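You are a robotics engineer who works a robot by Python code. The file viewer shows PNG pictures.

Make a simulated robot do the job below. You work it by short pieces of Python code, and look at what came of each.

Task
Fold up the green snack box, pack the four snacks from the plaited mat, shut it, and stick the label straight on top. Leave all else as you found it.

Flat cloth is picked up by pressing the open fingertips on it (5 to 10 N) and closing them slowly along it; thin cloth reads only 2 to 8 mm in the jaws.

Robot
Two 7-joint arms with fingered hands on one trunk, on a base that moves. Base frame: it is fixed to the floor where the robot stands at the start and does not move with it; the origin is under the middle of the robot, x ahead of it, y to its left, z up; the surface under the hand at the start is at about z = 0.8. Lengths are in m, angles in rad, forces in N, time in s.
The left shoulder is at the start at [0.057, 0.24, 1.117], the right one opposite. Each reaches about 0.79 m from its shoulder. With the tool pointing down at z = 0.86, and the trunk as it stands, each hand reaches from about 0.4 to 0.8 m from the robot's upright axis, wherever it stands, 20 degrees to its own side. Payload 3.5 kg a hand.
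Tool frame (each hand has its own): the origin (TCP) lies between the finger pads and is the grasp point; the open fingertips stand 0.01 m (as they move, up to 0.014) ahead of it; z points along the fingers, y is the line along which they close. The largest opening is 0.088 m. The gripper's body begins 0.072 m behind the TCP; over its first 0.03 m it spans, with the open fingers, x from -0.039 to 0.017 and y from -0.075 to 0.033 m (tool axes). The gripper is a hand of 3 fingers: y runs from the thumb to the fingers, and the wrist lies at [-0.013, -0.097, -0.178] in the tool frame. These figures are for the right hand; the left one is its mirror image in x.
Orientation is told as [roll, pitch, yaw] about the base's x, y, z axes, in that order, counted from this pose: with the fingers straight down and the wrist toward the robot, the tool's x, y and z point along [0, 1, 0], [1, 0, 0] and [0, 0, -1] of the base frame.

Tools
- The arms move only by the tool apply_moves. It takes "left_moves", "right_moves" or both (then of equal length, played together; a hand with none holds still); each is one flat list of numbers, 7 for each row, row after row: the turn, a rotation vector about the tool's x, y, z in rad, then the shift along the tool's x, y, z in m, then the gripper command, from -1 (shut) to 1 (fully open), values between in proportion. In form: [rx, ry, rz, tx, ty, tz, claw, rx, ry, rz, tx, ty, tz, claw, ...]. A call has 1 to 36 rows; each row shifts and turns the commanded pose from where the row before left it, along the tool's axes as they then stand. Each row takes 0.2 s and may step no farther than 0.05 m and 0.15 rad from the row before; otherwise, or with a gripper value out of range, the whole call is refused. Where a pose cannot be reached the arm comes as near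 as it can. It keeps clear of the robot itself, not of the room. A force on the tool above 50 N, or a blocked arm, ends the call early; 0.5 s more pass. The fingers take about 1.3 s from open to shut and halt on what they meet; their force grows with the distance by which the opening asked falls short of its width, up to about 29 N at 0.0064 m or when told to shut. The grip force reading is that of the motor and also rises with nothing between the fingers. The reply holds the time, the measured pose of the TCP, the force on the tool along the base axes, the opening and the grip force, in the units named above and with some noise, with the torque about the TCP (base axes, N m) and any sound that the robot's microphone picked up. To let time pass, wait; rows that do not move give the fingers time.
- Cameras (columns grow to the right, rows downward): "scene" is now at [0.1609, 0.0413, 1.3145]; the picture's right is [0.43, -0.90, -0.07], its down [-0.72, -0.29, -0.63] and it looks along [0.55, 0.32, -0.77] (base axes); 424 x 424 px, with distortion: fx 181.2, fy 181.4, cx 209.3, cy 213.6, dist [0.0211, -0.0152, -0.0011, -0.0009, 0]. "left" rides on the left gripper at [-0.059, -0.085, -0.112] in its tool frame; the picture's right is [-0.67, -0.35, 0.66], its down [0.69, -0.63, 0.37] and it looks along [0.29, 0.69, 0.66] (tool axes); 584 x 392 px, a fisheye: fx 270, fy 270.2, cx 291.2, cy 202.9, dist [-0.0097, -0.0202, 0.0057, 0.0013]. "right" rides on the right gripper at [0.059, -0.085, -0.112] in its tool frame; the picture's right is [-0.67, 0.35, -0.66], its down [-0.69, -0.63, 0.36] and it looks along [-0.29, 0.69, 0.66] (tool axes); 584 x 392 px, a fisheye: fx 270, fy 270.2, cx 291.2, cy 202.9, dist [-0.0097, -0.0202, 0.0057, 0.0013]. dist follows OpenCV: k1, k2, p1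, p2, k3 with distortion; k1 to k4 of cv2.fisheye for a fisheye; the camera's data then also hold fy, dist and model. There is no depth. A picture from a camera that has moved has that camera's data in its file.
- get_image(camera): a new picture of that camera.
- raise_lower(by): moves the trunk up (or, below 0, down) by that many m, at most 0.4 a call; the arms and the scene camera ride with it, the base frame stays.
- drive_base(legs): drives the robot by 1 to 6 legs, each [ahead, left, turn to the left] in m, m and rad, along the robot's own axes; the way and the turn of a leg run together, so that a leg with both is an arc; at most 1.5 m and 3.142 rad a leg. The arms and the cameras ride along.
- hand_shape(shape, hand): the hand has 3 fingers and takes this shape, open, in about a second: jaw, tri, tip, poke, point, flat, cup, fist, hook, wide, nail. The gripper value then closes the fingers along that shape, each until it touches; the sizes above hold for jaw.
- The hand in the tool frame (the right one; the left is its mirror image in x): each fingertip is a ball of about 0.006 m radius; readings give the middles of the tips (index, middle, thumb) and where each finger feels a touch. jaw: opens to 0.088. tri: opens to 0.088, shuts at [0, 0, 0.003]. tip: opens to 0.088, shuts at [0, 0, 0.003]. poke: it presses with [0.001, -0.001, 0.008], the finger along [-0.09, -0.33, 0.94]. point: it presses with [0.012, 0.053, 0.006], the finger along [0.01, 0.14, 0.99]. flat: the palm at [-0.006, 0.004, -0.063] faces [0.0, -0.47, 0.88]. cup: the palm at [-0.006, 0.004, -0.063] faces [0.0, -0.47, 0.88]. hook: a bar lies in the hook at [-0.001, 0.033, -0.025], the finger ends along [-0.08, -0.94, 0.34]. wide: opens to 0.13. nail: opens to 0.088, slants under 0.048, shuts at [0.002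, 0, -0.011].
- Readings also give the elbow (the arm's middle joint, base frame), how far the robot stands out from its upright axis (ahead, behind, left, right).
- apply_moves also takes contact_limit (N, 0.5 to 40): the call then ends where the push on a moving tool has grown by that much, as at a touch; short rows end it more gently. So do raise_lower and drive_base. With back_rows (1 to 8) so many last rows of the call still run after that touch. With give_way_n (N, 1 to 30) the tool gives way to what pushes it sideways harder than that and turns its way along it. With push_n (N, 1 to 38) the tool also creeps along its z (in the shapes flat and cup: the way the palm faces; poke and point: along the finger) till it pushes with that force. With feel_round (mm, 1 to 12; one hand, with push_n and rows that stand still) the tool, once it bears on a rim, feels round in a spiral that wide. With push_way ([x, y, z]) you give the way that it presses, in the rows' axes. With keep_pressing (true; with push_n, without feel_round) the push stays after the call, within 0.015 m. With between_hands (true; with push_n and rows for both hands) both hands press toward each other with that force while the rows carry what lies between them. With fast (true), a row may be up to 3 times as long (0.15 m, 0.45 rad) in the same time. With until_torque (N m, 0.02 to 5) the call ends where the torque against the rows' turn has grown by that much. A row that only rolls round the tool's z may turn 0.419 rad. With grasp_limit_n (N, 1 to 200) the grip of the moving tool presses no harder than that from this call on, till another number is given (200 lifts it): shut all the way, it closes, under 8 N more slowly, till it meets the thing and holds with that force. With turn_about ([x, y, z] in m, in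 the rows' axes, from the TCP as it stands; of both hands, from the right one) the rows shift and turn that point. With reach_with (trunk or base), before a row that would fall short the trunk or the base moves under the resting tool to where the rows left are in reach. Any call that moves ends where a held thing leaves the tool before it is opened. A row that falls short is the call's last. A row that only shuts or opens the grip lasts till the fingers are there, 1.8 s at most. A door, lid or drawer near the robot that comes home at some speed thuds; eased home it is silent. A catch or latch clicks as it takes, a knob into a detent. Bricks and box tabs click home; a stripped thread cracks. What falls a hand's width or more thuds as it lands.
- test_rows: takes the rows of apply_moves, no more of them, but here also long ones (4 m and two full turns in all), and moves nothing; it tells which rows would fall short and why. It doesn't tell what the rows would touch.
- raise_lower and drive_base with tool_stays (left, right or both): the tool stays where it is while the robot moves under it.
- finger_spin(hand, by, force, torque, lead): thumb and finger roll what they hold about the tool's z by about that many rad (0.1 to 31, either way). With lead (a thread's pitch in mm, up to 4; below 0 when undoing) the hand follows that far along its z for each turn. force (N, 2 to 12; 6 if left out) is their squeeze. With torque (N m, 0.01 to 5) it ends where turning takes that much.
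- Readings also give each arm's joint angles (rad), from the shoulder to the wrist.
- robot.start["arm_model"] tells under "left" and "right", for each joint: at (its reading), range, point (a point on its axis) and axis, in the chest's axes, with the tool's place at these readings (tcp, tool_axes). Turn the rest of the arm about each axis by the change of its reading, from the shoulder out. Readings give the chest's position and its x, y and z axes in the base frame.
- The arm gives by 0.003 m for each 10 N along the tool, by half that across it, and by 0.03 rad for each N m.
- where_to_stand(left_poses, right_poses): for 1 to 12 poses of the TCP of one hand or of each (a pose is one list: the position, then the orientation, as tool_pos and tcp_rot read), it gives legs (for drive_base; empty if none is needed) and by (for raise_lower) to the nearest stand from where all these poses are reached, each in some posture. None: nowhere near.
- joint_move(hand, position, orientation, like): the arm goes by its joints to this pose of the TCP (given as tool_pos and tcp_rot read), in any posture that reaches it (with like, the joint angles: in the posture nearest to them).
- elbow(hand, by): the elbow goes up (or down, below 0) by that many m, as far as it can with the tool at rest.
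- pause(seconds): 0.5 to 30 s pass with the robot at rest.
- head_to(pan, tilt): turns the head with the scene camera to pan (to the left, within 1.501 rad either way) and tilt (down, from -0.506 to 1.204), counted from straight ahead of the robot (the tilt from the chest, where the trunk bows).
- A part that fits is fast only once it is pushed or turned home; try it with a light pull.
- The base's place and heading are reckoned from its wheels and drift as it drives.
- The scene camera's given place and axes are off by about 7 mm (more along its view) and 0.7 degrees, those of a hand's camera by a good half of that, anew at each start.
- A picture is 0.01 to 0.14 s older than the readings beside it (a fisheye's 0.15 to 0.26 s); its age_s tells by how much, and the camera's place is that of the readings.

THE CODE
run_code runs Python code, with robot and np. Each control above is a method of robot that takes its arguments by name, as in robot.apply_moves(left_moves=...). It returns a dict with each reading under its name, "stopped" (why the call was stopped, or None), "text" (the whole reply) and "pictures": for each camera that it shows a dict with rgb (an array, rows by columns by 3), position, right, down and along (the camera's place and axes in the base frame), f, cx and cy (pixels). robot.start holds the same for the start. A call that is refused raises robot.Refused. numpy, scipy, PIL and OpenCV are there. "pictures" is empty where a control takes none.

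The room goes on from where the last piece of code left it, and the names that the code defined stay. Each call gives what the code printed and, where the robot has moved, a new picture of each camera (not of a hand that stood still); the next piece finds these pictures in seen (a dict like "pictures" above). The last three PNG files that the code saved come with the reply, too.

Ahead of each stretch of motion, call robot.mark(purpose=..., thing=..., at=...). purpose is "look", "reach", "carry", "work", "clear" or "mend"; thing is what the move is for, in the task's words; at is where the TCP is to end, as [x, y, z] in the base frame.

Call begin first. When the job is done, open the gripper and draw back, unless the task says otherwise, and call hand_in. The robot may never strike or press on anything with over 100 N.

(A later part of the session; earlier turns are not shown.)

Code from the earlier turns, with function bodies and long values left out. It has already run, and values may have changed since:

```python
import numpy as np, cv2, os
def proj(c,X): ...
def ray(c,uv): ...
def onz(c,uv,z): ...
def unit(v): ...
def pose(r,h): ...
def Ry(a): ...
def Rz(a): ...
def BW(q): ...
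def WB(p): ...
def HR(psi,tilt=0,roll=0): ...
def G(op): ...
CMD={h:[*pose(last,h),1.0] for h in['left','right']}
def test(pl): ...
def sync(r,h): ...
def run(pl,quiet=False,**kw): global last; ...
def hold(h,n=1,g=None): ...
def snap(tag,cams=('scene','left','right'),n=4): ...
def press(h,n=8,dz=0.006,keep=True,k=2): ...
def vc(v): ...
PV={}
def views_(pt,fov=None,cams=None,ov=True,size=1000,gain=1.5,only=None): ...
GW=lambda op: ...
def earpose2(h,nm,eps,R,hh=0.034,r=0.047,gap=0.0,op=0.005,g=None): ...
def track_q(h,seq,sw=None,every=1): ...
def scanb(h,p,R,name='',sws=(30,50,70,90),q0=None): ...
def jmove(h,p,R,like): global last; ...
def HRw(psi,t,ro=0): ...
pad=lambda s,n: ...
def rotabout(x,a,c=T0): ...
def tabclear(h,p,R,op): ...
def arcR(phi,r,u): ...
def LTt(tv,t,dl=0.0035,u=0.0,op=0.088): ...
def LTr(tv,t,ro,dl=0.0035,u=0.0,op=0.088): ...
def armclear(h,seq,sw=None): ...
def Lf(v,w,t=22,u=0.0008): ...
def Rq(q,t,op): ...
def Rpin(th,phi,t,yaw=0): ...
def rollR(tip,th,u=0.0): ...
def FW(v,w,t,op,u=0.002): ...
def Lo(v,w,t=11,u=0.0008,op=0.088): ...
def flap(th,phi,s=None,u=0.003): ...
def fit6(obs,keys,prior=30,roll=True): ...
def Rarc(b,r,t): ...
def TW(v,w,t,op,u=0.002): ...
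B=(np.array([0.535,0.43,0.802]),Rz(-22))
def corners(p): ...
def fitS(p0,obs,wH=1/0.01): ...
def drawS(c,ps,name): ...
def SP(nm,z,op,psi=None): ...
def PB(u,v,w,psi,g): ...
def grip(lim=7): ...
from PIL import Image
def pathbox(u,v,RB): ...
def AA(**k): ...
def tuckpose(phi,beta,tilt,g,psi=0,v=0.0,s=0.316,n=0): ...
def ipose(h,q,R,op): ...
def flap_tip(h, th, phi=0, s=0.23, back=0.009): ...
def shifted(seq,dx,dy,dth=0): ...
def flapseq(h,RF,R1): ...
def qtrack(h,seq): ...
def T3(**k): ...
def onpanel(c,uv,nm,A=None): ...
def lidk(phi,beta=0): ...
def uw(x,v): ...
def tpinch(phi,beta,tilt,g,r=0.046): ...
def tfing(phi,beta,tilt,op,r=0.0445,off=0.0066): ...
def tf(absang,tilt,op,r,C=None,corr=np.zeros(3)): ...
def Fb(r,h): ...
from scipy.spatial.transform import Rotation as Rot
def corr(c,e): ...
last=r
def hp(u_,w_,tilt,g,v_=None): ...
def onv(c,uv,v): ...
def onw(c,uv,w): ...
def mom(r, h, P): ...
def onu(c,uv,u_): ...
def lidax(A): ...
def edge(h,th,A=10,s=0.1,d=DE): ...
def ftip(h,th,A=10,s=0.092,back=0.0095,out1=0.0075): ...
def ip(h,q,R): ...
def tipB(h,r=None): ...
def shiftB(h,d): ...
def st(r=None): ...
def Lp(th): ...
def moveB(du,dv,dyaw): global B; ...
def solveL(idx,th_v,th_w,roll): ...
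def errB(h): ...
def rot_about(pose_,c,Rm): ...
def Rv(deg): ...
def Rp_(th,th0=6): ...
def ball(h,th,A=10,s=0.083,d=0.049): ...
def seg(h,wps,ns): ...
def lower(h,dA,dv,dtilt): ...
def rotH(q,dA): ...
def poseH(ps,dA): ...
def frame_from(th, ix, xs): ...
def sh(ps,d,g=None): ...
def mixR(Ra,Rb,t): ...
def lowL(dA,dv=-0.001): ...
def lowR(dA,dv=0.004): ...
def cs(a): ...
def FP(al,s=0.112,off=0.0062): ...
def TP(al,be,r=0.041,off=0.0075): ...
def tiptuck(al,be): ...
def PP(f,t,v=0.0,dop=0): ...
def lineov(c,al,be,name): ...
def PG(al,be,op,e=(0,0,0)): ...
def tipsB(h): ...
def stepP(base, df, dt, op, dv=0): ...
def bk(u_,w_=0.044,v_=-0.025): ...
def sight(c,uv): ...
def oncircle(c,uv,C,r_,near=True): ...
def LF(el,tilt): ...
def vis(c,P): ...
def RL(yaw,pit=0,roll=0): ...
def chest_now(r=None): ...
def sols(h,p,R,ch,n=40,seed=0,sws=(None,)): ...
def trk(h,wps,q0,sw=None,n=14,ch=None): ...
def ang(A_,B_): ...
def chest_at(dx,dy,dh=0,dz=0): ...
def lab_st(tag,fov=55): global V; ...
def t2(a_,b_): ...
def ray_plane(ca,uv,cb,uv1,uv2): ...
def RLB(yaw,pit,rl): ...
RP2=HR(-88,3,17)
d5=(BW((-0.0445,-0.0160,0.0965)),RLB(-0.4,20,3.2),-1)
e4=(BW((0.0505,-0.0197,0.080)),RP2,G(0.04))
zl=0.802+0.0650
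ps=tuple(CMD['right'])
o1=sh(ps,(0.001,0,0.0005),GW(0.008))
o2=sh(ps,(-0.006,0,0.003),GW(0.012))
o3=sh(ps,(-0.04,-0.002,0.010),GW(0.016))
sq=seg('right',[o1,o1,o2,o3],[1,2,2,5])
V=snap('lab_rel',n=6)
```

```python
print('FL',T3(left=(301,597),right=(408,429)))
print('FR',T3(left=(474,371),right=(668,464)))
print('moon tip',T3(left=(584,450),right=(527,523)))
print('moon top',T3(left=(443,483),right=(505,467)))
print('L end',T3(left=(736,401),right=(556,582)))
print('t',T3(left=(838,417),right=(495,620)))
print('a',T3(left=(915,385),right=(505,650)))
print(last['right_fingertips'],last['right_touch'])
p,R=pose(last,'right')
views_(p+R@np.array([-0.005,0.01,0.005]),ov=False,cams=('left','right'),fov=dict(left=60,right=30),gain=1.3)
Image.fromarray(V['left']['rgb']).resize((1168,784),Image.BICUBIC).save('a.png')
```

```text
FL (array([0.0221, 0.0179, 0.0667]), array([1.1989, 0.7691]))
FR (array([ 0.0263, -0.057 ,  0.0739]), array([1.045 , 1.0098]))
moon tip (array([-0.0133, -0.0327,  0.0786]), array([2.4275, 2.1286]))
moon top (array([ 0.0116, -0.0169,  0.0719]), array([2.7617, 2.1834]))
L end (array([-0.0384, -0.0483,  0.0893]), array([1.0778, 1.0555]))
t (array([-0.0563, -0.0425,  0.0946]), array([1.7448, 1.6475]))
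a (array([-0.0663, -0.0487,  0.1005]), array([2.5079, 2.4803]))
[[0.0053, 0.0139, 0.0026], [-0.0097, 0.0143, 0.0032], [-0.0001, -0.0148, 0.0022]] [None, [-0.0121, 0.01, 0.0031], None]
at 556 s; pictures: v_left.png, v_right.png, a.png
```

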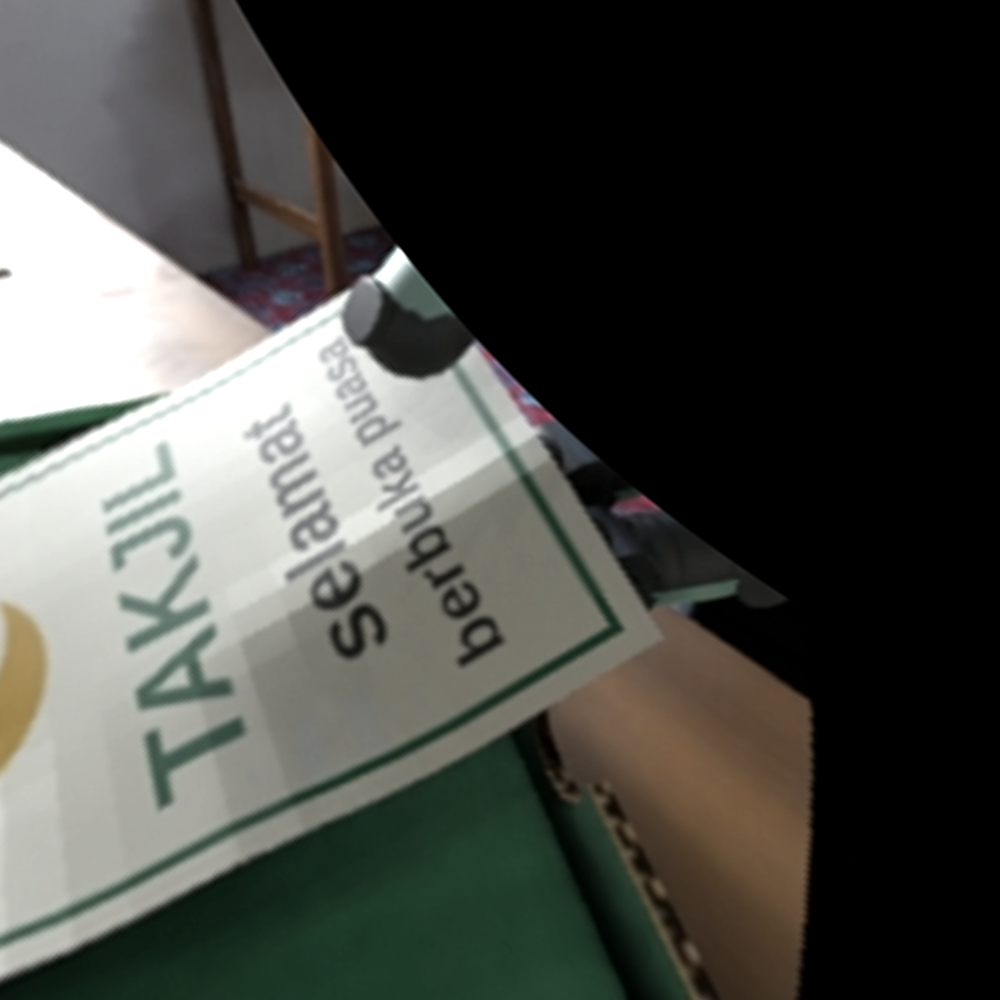

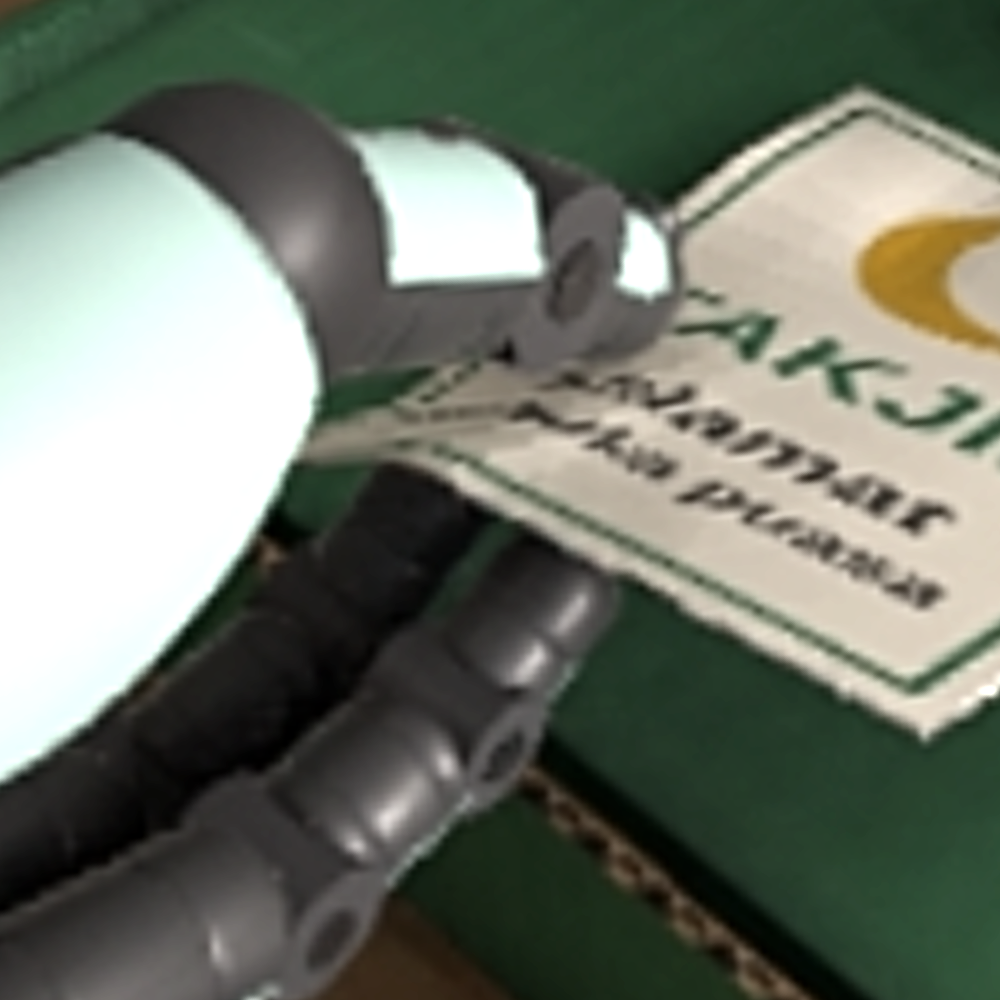

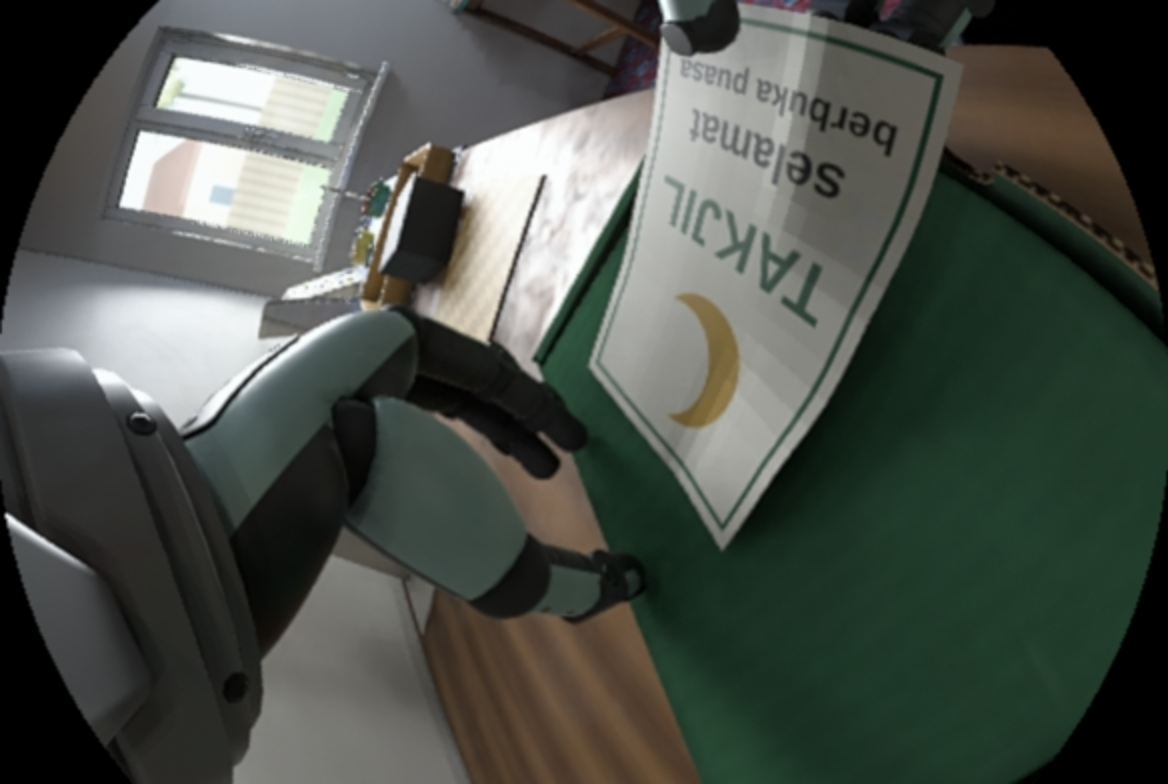

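```python
sync(last,'right');sync(last,'left')
ps=tuple(CMD['right'])
f1=(BW((0.050,-0.0197,0.100)),HR(-88,1.2,16),G(0.028))
robot.mark(purpose='mend',thing='label',at=[float(x) for x in ps[0]])
r=run({'right':hold('right',2,-1)},grasp_limit_n=8)
if r['right_gripper_force']<4:
    r=run({'right':hold('right',3,-1)},grasp_limit_n=8)
st()
V=snap('lab_repinch',n=6)
views_(BW((-0.025,-0.02,0.08)),ov=False,cams=('left','right'),fov=dict(left=85,right=55),gain=1.1)
```

```text
t 557.5 stopped: None {}
  right tcpB [-0.0786 -0.0176  0.1043] err [ 0.1 -0.3  0. ] 0.003 F [ 0.4 -0.5  0.1] open 0.002 6.3 elbow [0.3497, 0.2577, 1.1998]
    tipsB [[-0.0776, -0.0227, 0.0983], [-0.0804, -0.008, 0.0936], [-0.0753, -0.0179, 0.107]] q [2.016, 0.293, -1.824, 1.574, -2.281, 1.562, 1.817]
   > left_mean force: [-0.5, 0.39, 5.3]
   > left_still pressing with: 5
   > left_touch: [-, -, [-0.0023, -0.0294, 0.0101]]
   > right_mean force: [0.1, -0.06, -0.11]
   > right_touch: [[0.0031, 0.0007, 0.0037], [-0.0086, 0.0058, 0.0018], [0.0022, 0.001, 0.0029]]
   > right joints allow a turn about the tool's z of: [0.873, 0.0]
left tip [ 0.047  -0.0464  0.0731] tool [-0.0054, 0.0249, 0.0042] F [-0.62  0.12  5.3 ] touch [None, None, [0.0507, 0.0076, 0.0658]]
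right tip [-0.0776 -0.0227  0.0983] tool [0.0053, 0.005, 0.003] F [ 0.12 -0.01 -0.11] touch [[-0.0755, -0.0207, 0.1022], [-0.0789, -0.0087, 0.0987], [-0.0763, -0.0198, 0.1022]]
at 558 s; pictures: scene, right, v_left.png, v_right.png
```

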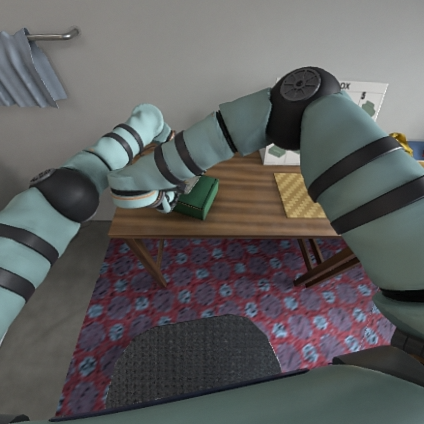

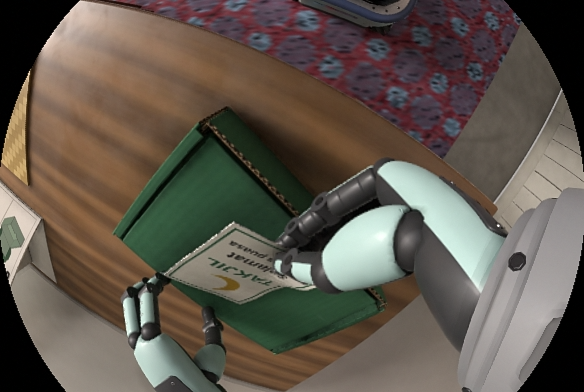

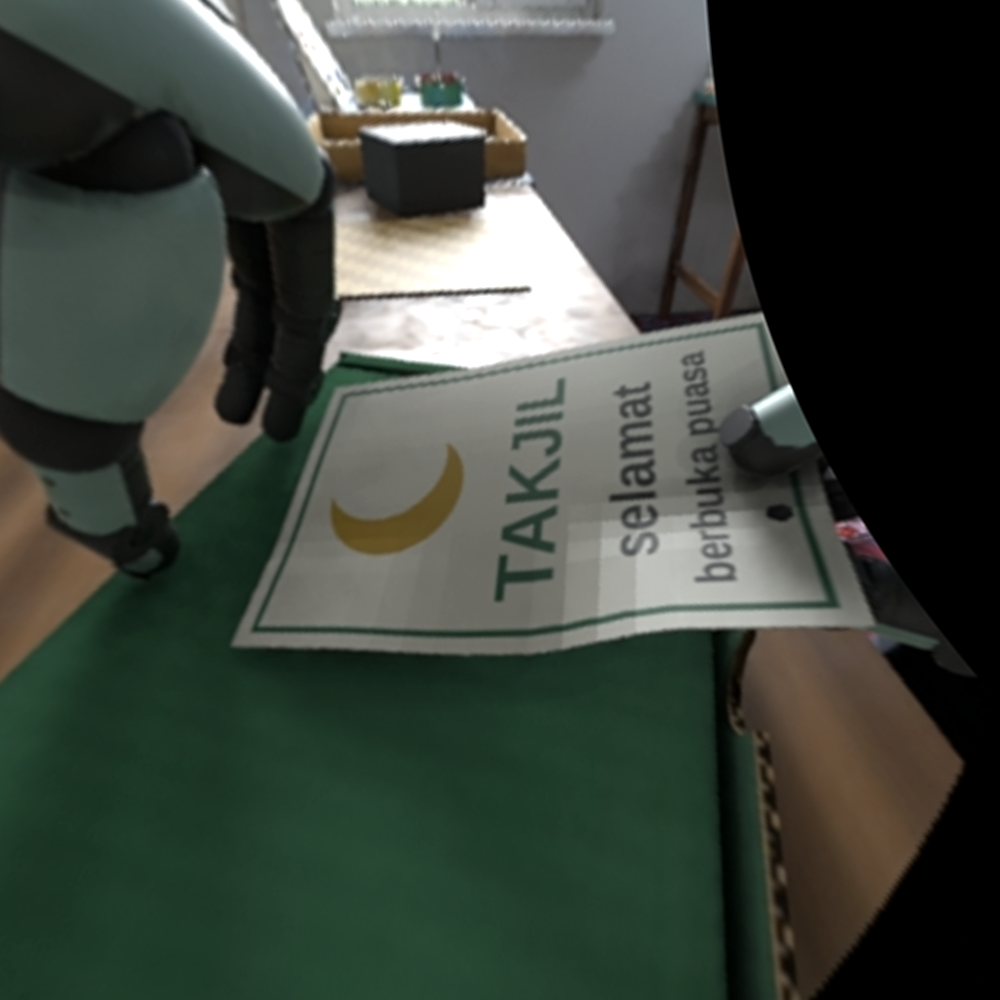

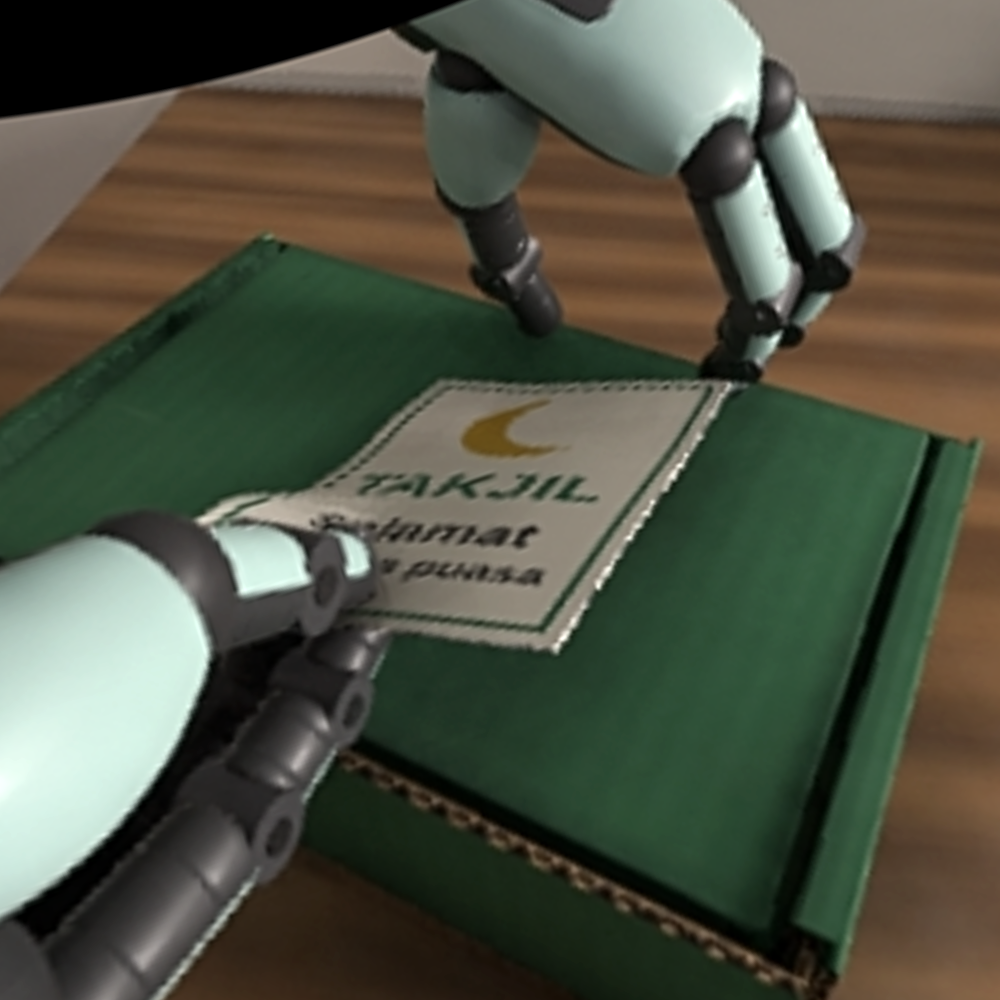

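```python
LP=dict(FL=T3(left=(232,645),right=(431,380)),FR=T3(left=(334,389),right=(742,382)),NR=T3(left=(768,314),right=(556,653)),
 tip=T3(left=(447,443),right=(571,449)),top=T3(left=(333,497),right=(545,401)),Lend=T3(left=(565,379),right=(598,499)),Tfoot=T3(left=(552,580),right=(360,495)),a=T3(left=(705,352),right=(543,586)))
for k,v_ in LP.items(): print(k,v_)
print(last['right_fingertips'])
```

```text
FL (array([0.0194, 0.0217, 0.0678]), array([3.5167, 2.6675]))
FR (array([ 0.0321, -0.0542,  0.0827]), array([1.9136, 2.2833]))
NR (array([-0.0776, -0.0555,  0.113 ]), array([5.1711, 8.23  ]))
tip (array([-0.0102, -0.0295,  0.0865]), array([1.4886, 1.6645]))
top (array([ 0.0126, -0.0136,  0.0781]), array([3.5528, 3.4358]))
Lend (array([-0.0348, -0.0443,  0.0989]), array([0.9323, 1.211 ]))
Tfoot (array([-0.0403,  0.0042,  0.0841]), array([0.9336, 0.8411]))
a (array([-0.0644, -0.0469,  0.1075]), array([0.041 , 0.0585]))
[[0.0053, 0.005, 0.003], [-0.0091, 0.0111, 0.0022], [0.0001, -0.0037, 0.0022]]
at 558 s; pictures: none, as the robot has not moved
```

```python
def frame2(lon,lat):
    a_=unit(np.array(lon,float));b_=np.array(lat,float);b_=unit(b_-a_*(b_@a_));return np.column_stack([a_,b_,np.cross(a_,b_)])
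Fc=frame2(LP['FR'][0]-LP['NR'][0],LP['Tfoot'][0]-LP['Lend'][0])
Fd=Rz(-1.1)@Ry(16.5)
dR=Fd@Fc.T;print(np.degrees(Rot.from_matrix(dR).as_rotvec()))
Rn=B[1]@dR@B[1].T@CMD['right'][1]
f1=(BW((0.050,-0.0197,0.124)),HR(-88,1.2,16),G(0.028))
h1=(BW((-0.070,-0.0175,0.119)),mixR(CMD['right'][1],Rn,0.5),-1)
h2=(BW((-0.040,-0.0165,0.126)),Rn,-1)
sl_=seg('left',[f1,f1],[4,5]);sl_=[(a_,b_,G(0.028)) for a_,b_,_ in sl_]
pl={'left':sl_,'right':seg('right',[h1,h2],[4,5])};t_=test(pl)
if 'short' not in t_['text']:
    robot.mark(purpose='mend',thing='label',at=[float(x) for x in h2[0]])
    r=run(pl)
    print(r['right_fingertips'])
    V=snap('lab_over3',n=6)
    views_(BW((0.01,-0.02,0.09)),ov=False,cams=('left','right'),fov=dict(left=70,right=50),gain=1.1)
```

```text
[17.1066  0.9894 -6.6588]
every row is in reach
left fingertips at the last pose, as now bent (base frame): [[0.599, 0.36, 0.919], [0.611, 0.354, 0.922], [0.626, 0.406, 0.921]]
right fingertips at the last pose, as now bent (base frame): [[0.535, 0.423, 0.92], [0.541, 0.436, 0.92], [0.537, 0.423, 0.929]]
t 560.4 stopped: None {}
  left tcpB [ 0.0506 -0.0181  0.1216] err [ 1.2  1.2 -2.4] 0.006 F [-0.1 -0.3  0.7] open 0.0281 0.1 elbow [0.3571, 0.606, 1.0987]
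    tipsB [[0.0468, -0.0383, 0.118], [0.0612, -0.0385, 0.1213], [0.0504, 0.0028, 0.1191]] q [1.62, 0.229, -0.92, 0.478, 2.316, -1.574, -1.197]
  right tcpB [-0.0396 -0.0157  0.1236] err [ 0.7  0.5 -2.4] 0.01 F [-0.4 -0.8 -0.2] open 0.0001 5.8 elbow [0.3563, 0.2062, 1.2007]
    tipsB [[-0.0391, -0.0176, 0.1163], [-0.0402, -0.0032, 0.1164], [-0.0365, -0.0167, 0.1265]] q [1.953, 0.466, -1.745, 1.667, -2.447, 1.445, 2.079]
   > right_touch: [[0.003, 0.0008, 0.0032], [-0.0098, 0.0059, 0.0021], [0.0005, 0.0014, 0.0029]]
   > left joints allow a turn about the tool's z of: [0.0, -0.873]
   > right joints allow a turn about the tool's z of: [0.524, -0.349]
[[0.0042, 0.0055, 0.0031], [-0.0091, 0.0111, 0.0022], [-0.0005, -0.0039, 0.0019]]
at 560 s; pictures: scene, right, left, v_left.png, v_right.png
```

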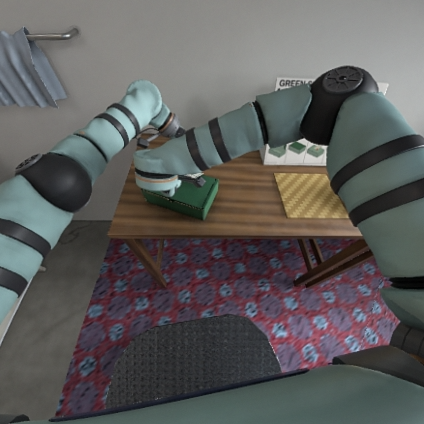

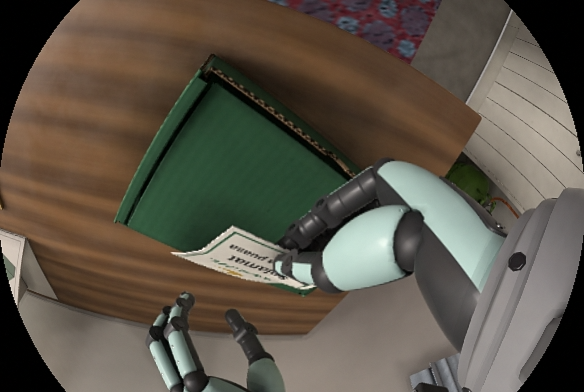

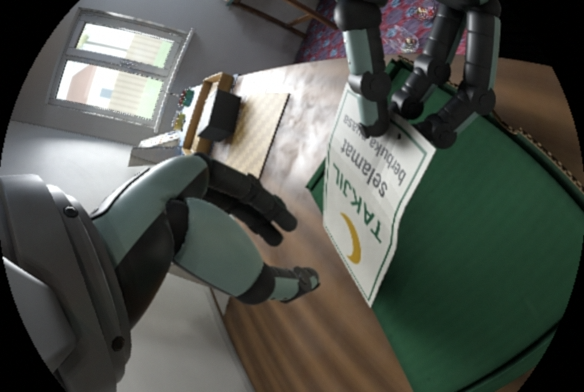

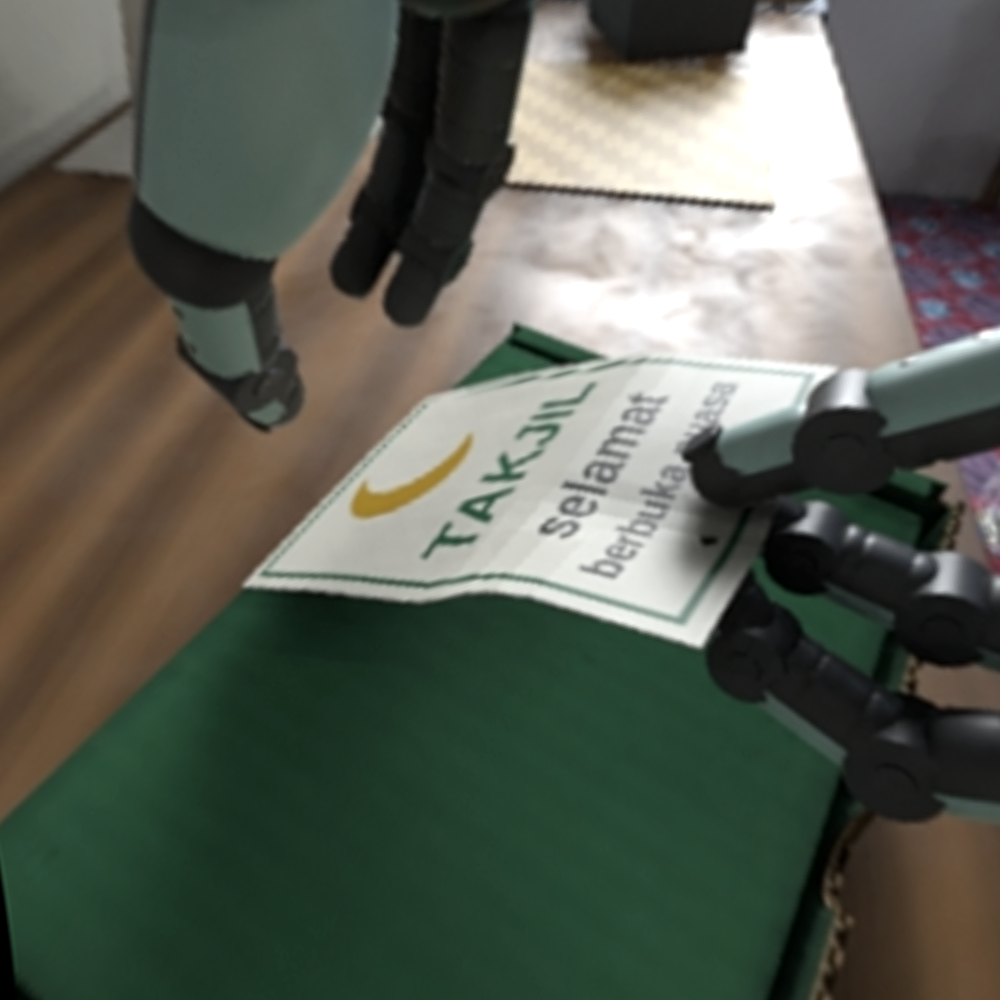

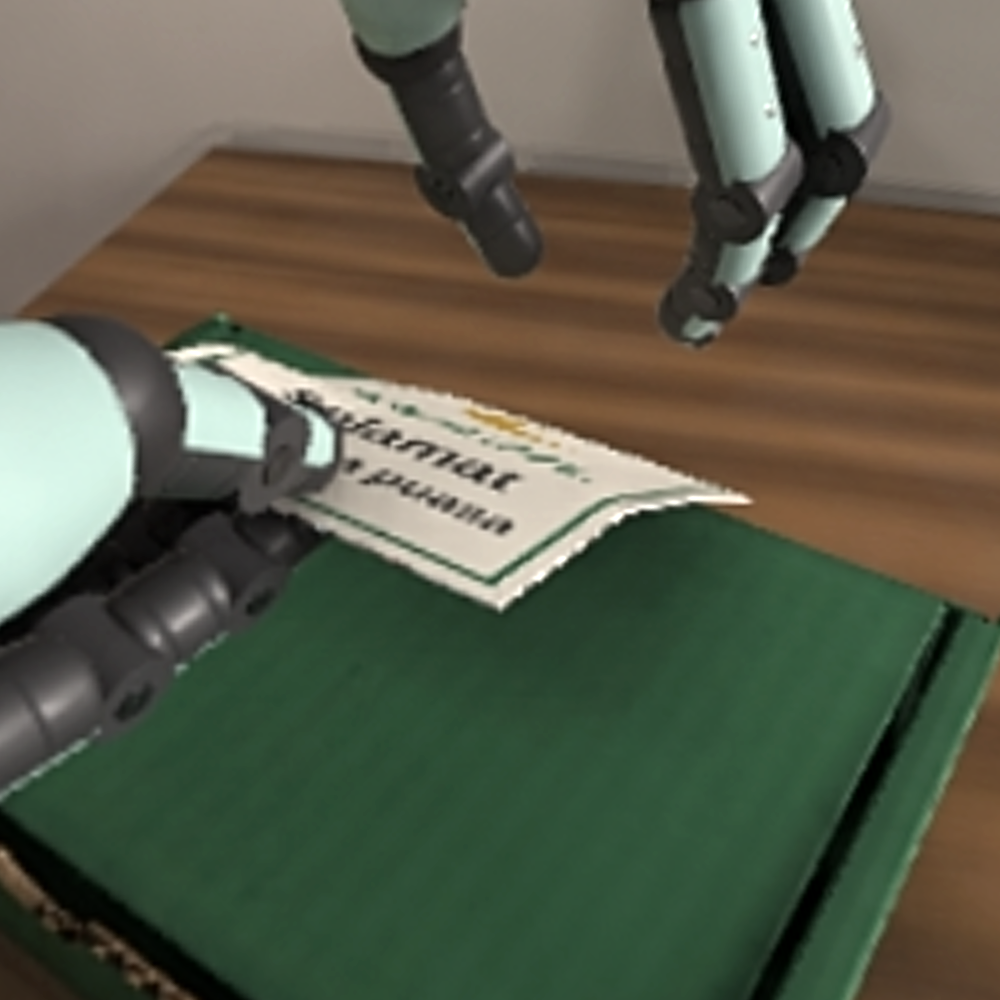

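```python
LP=dict(FR=T3(left=(425,399),right=(753,501)),NR=T3(left=(836,367),right=(502,611)),
 tip=T3(left=(472,434),right=(560,446)),Lend=T3(left=(597,383),right=(592,481)),Tfoot=T3(left=(472,543),right=(350,396)),a=T3(left=(736,383),right=(512,535)),t=T3(left=(667,396),right=(513,492)),s=T3(left=(556,540),right=(287,398)))
for k,v_ in LP.items(): print(k,v_)
# far-left corner: on the left ray, 0.0775 from FR
d_=ray(PV['left'],np.atleast_2d((243,586)))[0];o_=PV['left']['position'];FRw=BW(LP['FR'][0])
ts=np.linspace(0.12,0.215,400);X=o_+ts[:,None]*d_;i=np.argmin(abs(np.linalg.norm(X-FRw,axis=1)-0.0775));print('FL',np.round(WB(X[i]),4),np.round(proj(PV['right'],X[i])))
zl=0.802+0.065
for c_,uvs in (('right',[(240,330),(720,511),(945,604),(750,995),(3,803),(220,995)]),('left',[(2,822),(235,597),(460,385),(508,340),(925,520),(772,995)])):
    print(c_,np.round(WB(onz(PV[c_],uvs,zl)),4)[:,:2].tolist())
```

```text
FR (array([ 0.056 , -0.0542,  0.0736]), array([0.4092, 0.5589]))
NR (array([-0.0436, -0.0552,  0.1249]), array([3.0754, 4.8451]))
tip (array([ 0.0211, -0.0266,  0.0989]), array([2.4938, 3.0124]))
Lend (array([-0.0001, -0.0439,  0.111 ]), array([0.0841, 0.1138]))
Tfoot (array([0.0003, 0.0058, 0.1094]), array([0.1891, 0.1879]))
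a (array([-0.0278, -0.0463,  0.121 ]), array([0.7506, 1.0754]))
t (array([-0.0168, -0.0394,  0.118 ]), array([0.0105, 0.0142]))
s (array([-0.0158,  0.0045,  0.1188]), array([3.6238, 3.5801]))
FL [0.0505 0.0229 0.0791] [440. 383.]
right [[0.0608, 0.099], [0.0592, -0.0463], [0.0563, -0.0962], [-0.0394, -0.094], [-0.076, 0.0229], [-0.0802, -0.0305]]
left [[0.0613, 0.0825], [0.0601, 0.0212], [0.0568, -0.0732], [0.0558, -0.101], [-0.0786, -0.0906], [-0.0754, 0.0325]]
at 560 s; pictures: none, as the robot has not moved
```

```python
B_old=B
B=(BW((-0.0085,0.002,0)),B[1]@Rz(-1.5))
print(B[0],np.degrees(np.arctan2(B[1][1,0],B[1][0,0])))
Rn2=Rz(-1.3)@CMD['right'][1]
print('right now',WB(pose(last,'right')[0]),'FR',WB(FRw))
RP3=HR(-87,1.2,16)
d2=(BW((-0.0378,-0.0190,0.1175)),Rn2,-1)
d3=(BW((-0.0425,-0.0190,0.109)),Rn2,-1)
d4=(BW((-0.0470,-0.0190,0.100)),Rn2,-1)
e3=(BW((0.046,-0.0195,0.092)),RP3,G(0.028))
pl={'left':seg('left',[e3],[8]),'right':seg('right',[d2,d3,d4],[3,2,3])};t_=test(pl)
if 'short' not in t_['text']:
    robot.mark(purpose='mend',thing='label',at=[float(x) for x in d4[0]])
    r=run(pl,contact_limit=4)
    V=snap('lab_down2',n=6)
    views_(BW((0.015,-0.02,0.072)),ov=False,cams=('left','right'),fov=dict(left=70,right=55),gain=1.1)
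```

```text
[0.5705 0.4273 0.802 ] -28.61872419446611
right now [-0.0306 -0.0186  0.1236] FR [ 0.0659 -0.0545  0.0736]
every row is in reach
left fingertips at the last pose, as now bent (base frame): [[0.59, 0.372, 0.887], [0.602, 0.366, 0.891], [0.612, 0.407, 0.889]]
right fingertips at the last pose, as now bent (base frame): [[0.521, 0.432, 0.895], [0.528, 0.444, 0.894], [0.524, 0.432, 0.904]]
t 563.0 stopped: None {}
  left tcpB [ 0.0452 -0.0183  0.0895] err [-0.1  1.4 -2.5] 0.005 F [-0.1  0.2 -0.3] open 0.0281 0.1 elbow [0.3564, 0.6368, 1.0721]
    tipsB [[0.0417, -0.0386, 0.0859], [0.0562, -0.0385, 0.0892], [0.0447, 0.0025, 0.087]] q [1.513, 0.293, -0.935, 0.665, 2.257, -1.501, -1.171]
  right tcpB [-0.0448 -0.0182  0.0998] err [ 2.4 -0.3 -0.2] 0.008 F [-0.2 -0.5  0.4] open 0.0002 5.5 elbow [0.3623, 0.2164, 1.1864]
    tipsB [[-0.0438, -0.0211, 0.093], [-0.0461, -0.0062, 0.0922], [-0.0415, -0.0196, 0.1019]] q [1.922, 0.41, -1.765, 1.658, -2.492, 1.471, 2.147]
   > right_touch: [[0.0032, 0.0008, 0.0032], [-0.009, 0.0068, 0.0015], [0.001, 0.0013, 0.0027]]
   > left joints allow a turn about the tool's z of: [0.175, -0.873]
   > right joints allow a turn about the tool's z of: [0.524, -0.524]
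at 563 s; pictures: scene, right, left, v_left.png, v_right.png
```

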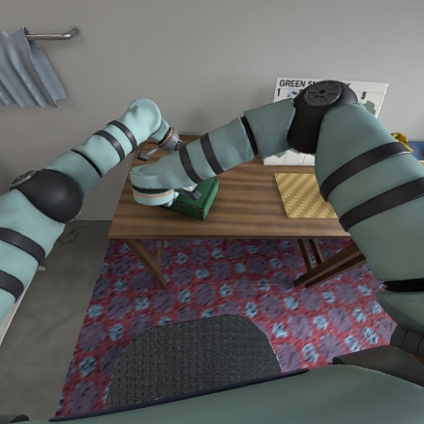

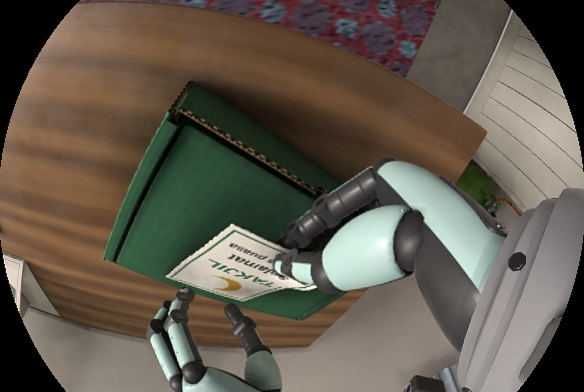

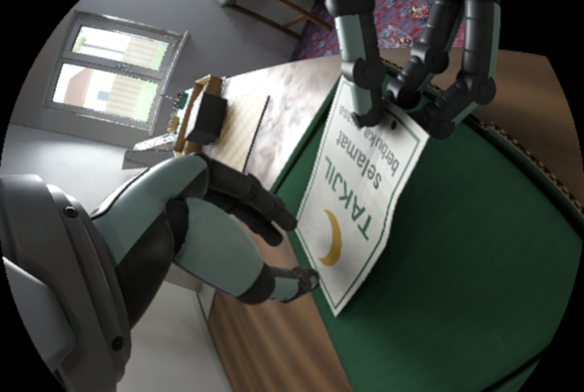

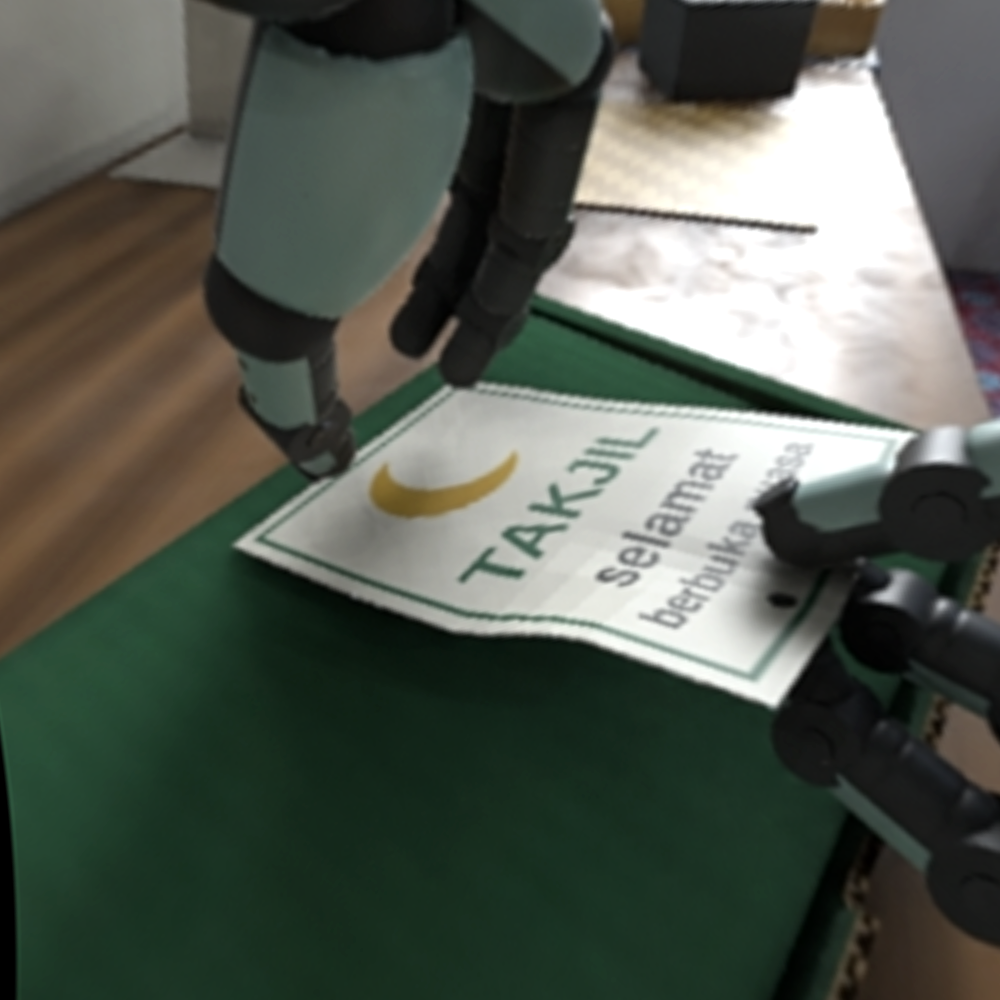

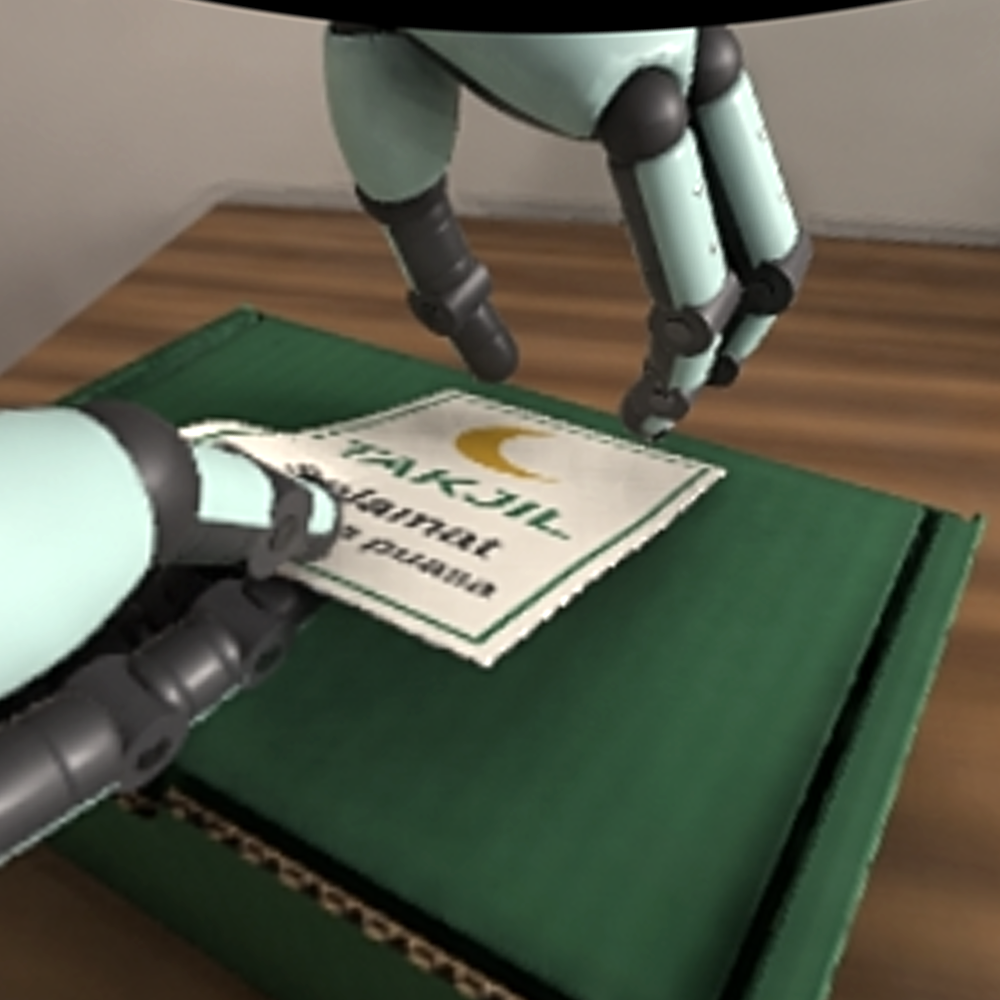

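```python
LP=dict(FL=T3(left=(231,546),right=(449,389)),FR=T3(left=(448,380),right=(728,471)),NR=T3(left=(918,432),right=(487,668)),
 tip=T3(left=(517,451),right=(557,478)),Lend=T3(left=(659,428),right=(571,537)),Tfoot=T3(left=(521,575),right=(340,455)))
for k,v_ in LP.items(): print(k,v_)
zl=0.802+0.065
for c_,uvs in (('right',[(265,314),(500,383),(730,451),(922,508),(725,995),(175,762),(575,997),(449,389),(728,471)]),('left',[(2,658),(280,470),(425,373),(525,310),(780,985),(231,546),(448,380)])):
    print(c_,np.round(WB(onz(PV[c_],uvs,zl)),4)[:,:2].tolist())
```

```text
FL (array([0.0558, 0.021 , 0.0672]), array([3.3505, 2.683 ]))
FR (array([ 0.0597, -0.0551,  0.0656]), array([1.6487, 1.9348]))
NR (array([-0.0508, -0.0578,  0.0984]), array([0.8589, 1.1455]))
tip (array([ 0.0189, -0.0307,  0.078 ]), array([5.3608, 5.6783]))
Lend (array([-0.0062, -0.047 ,  0.0858]), array([4.5536, 5.389 ]))
Tfoot (array([-0.0073,  0.0042,  0.087 ]), array([3.8919, 3.2706]))
right [[0.0706, 0.0991], [0.0704, 0.0136], [0.0701, -0.0521], [0.0697, -0.0972], [-0.057, -0.0983], [-0.0673, -0.0078], [-0.0675, -0.0815], [0.0604, 0.0237], [0.0614, -0.0548]]
left [[0.0681, 0.0641], [0.0677, -0.0023], [0.0671, -0.0541], [0.065, -0.0995], [-0.0674, 0.0266], [0.057, 0.0204], [0.0597, -0.0553]]
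at 563 s; pictures: none, as the robot has not moved
```

```python
d5=(CMD['right'][0]+B[1]@np.array([0.0005,0,-0.001]),Rz(-1.4)@CMD['right'][1],-1)
e4=(BW((0.046,-0.0205,0.084)),RP3,G(0.028))
robot.mark(purpose='mend',thing='label',at=[float(x) for x in BW((0.046,-0.0205,0.075))])
r=run({'left':seg('left',[e4],[3]),'right':seg('right',[d5,d5],[2,1])},quiet=True)
r=press('left',n=10,dz=0.007,keep=True,k=4)
st()
V=snap('lab_tack2',n=6)
views_(BW((0.015,-0.02,0.072)),ov=False,cams=('left','right'),fov=dict(left=70,right=55),gain=1.1)
```

```text
t 565.2 stopped: None {}
  left tcpB [ 0.0451 -0.0214  0.0778] err [0. 0. 0.] 0.0 F [-1.1 -0.6 10.9] open 0.0266 0.0 elbow [0.3543, 0.6284, 1.0661]
    tipsB [[0.0417, -0.0417, 0.0742], [0.0561, -0.0416, 0.0775], [0.045, -0.001, 0.0748]] q [1.501, 0.267, -0.929, 0.623, 2.239, -1.489, -1.208]
   > left_mean force: [-0.59, 0.56, 13.27]
   > left_still pressing with: 10
   > left_touch: [[-0.0083, 0.0212, 0.01], -, [-0.003, -0.0245, 0.0106]]
   > right_mean force: [1.59, 0.15, -0.56]
   > right_touch: [[0.0039, 0.001, 0.0031], [-0.01, 0.0059, 0.0023], [0.0007, 0.0014, 0.0015]]
   > left joints allow a turn about the tool's z of: [0.0, -0.873]
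left tip [ 0.0417 -0.0417  0.0742] tool [-0.0054, 0.02, 0.0027] F [-0.79  0.21 13.27] touch [[0.041, -0.0431, 0.0664], None, [0.0439, 0.0028, 0.0662]]
right tip [-0.0442 -0.0207  0.0909] tool [0.0057, 0.0039, 0.0025] F [ 1.32  0.89 -0.56] touch [[-0.0425, -0.0201, 0.0939], [-0.0428, -0.0054, 0.0947], [-0.0436, -0.017, 0.0952]]
at 565 s; pictures: scene, left, v_left.png, v_right.png
```

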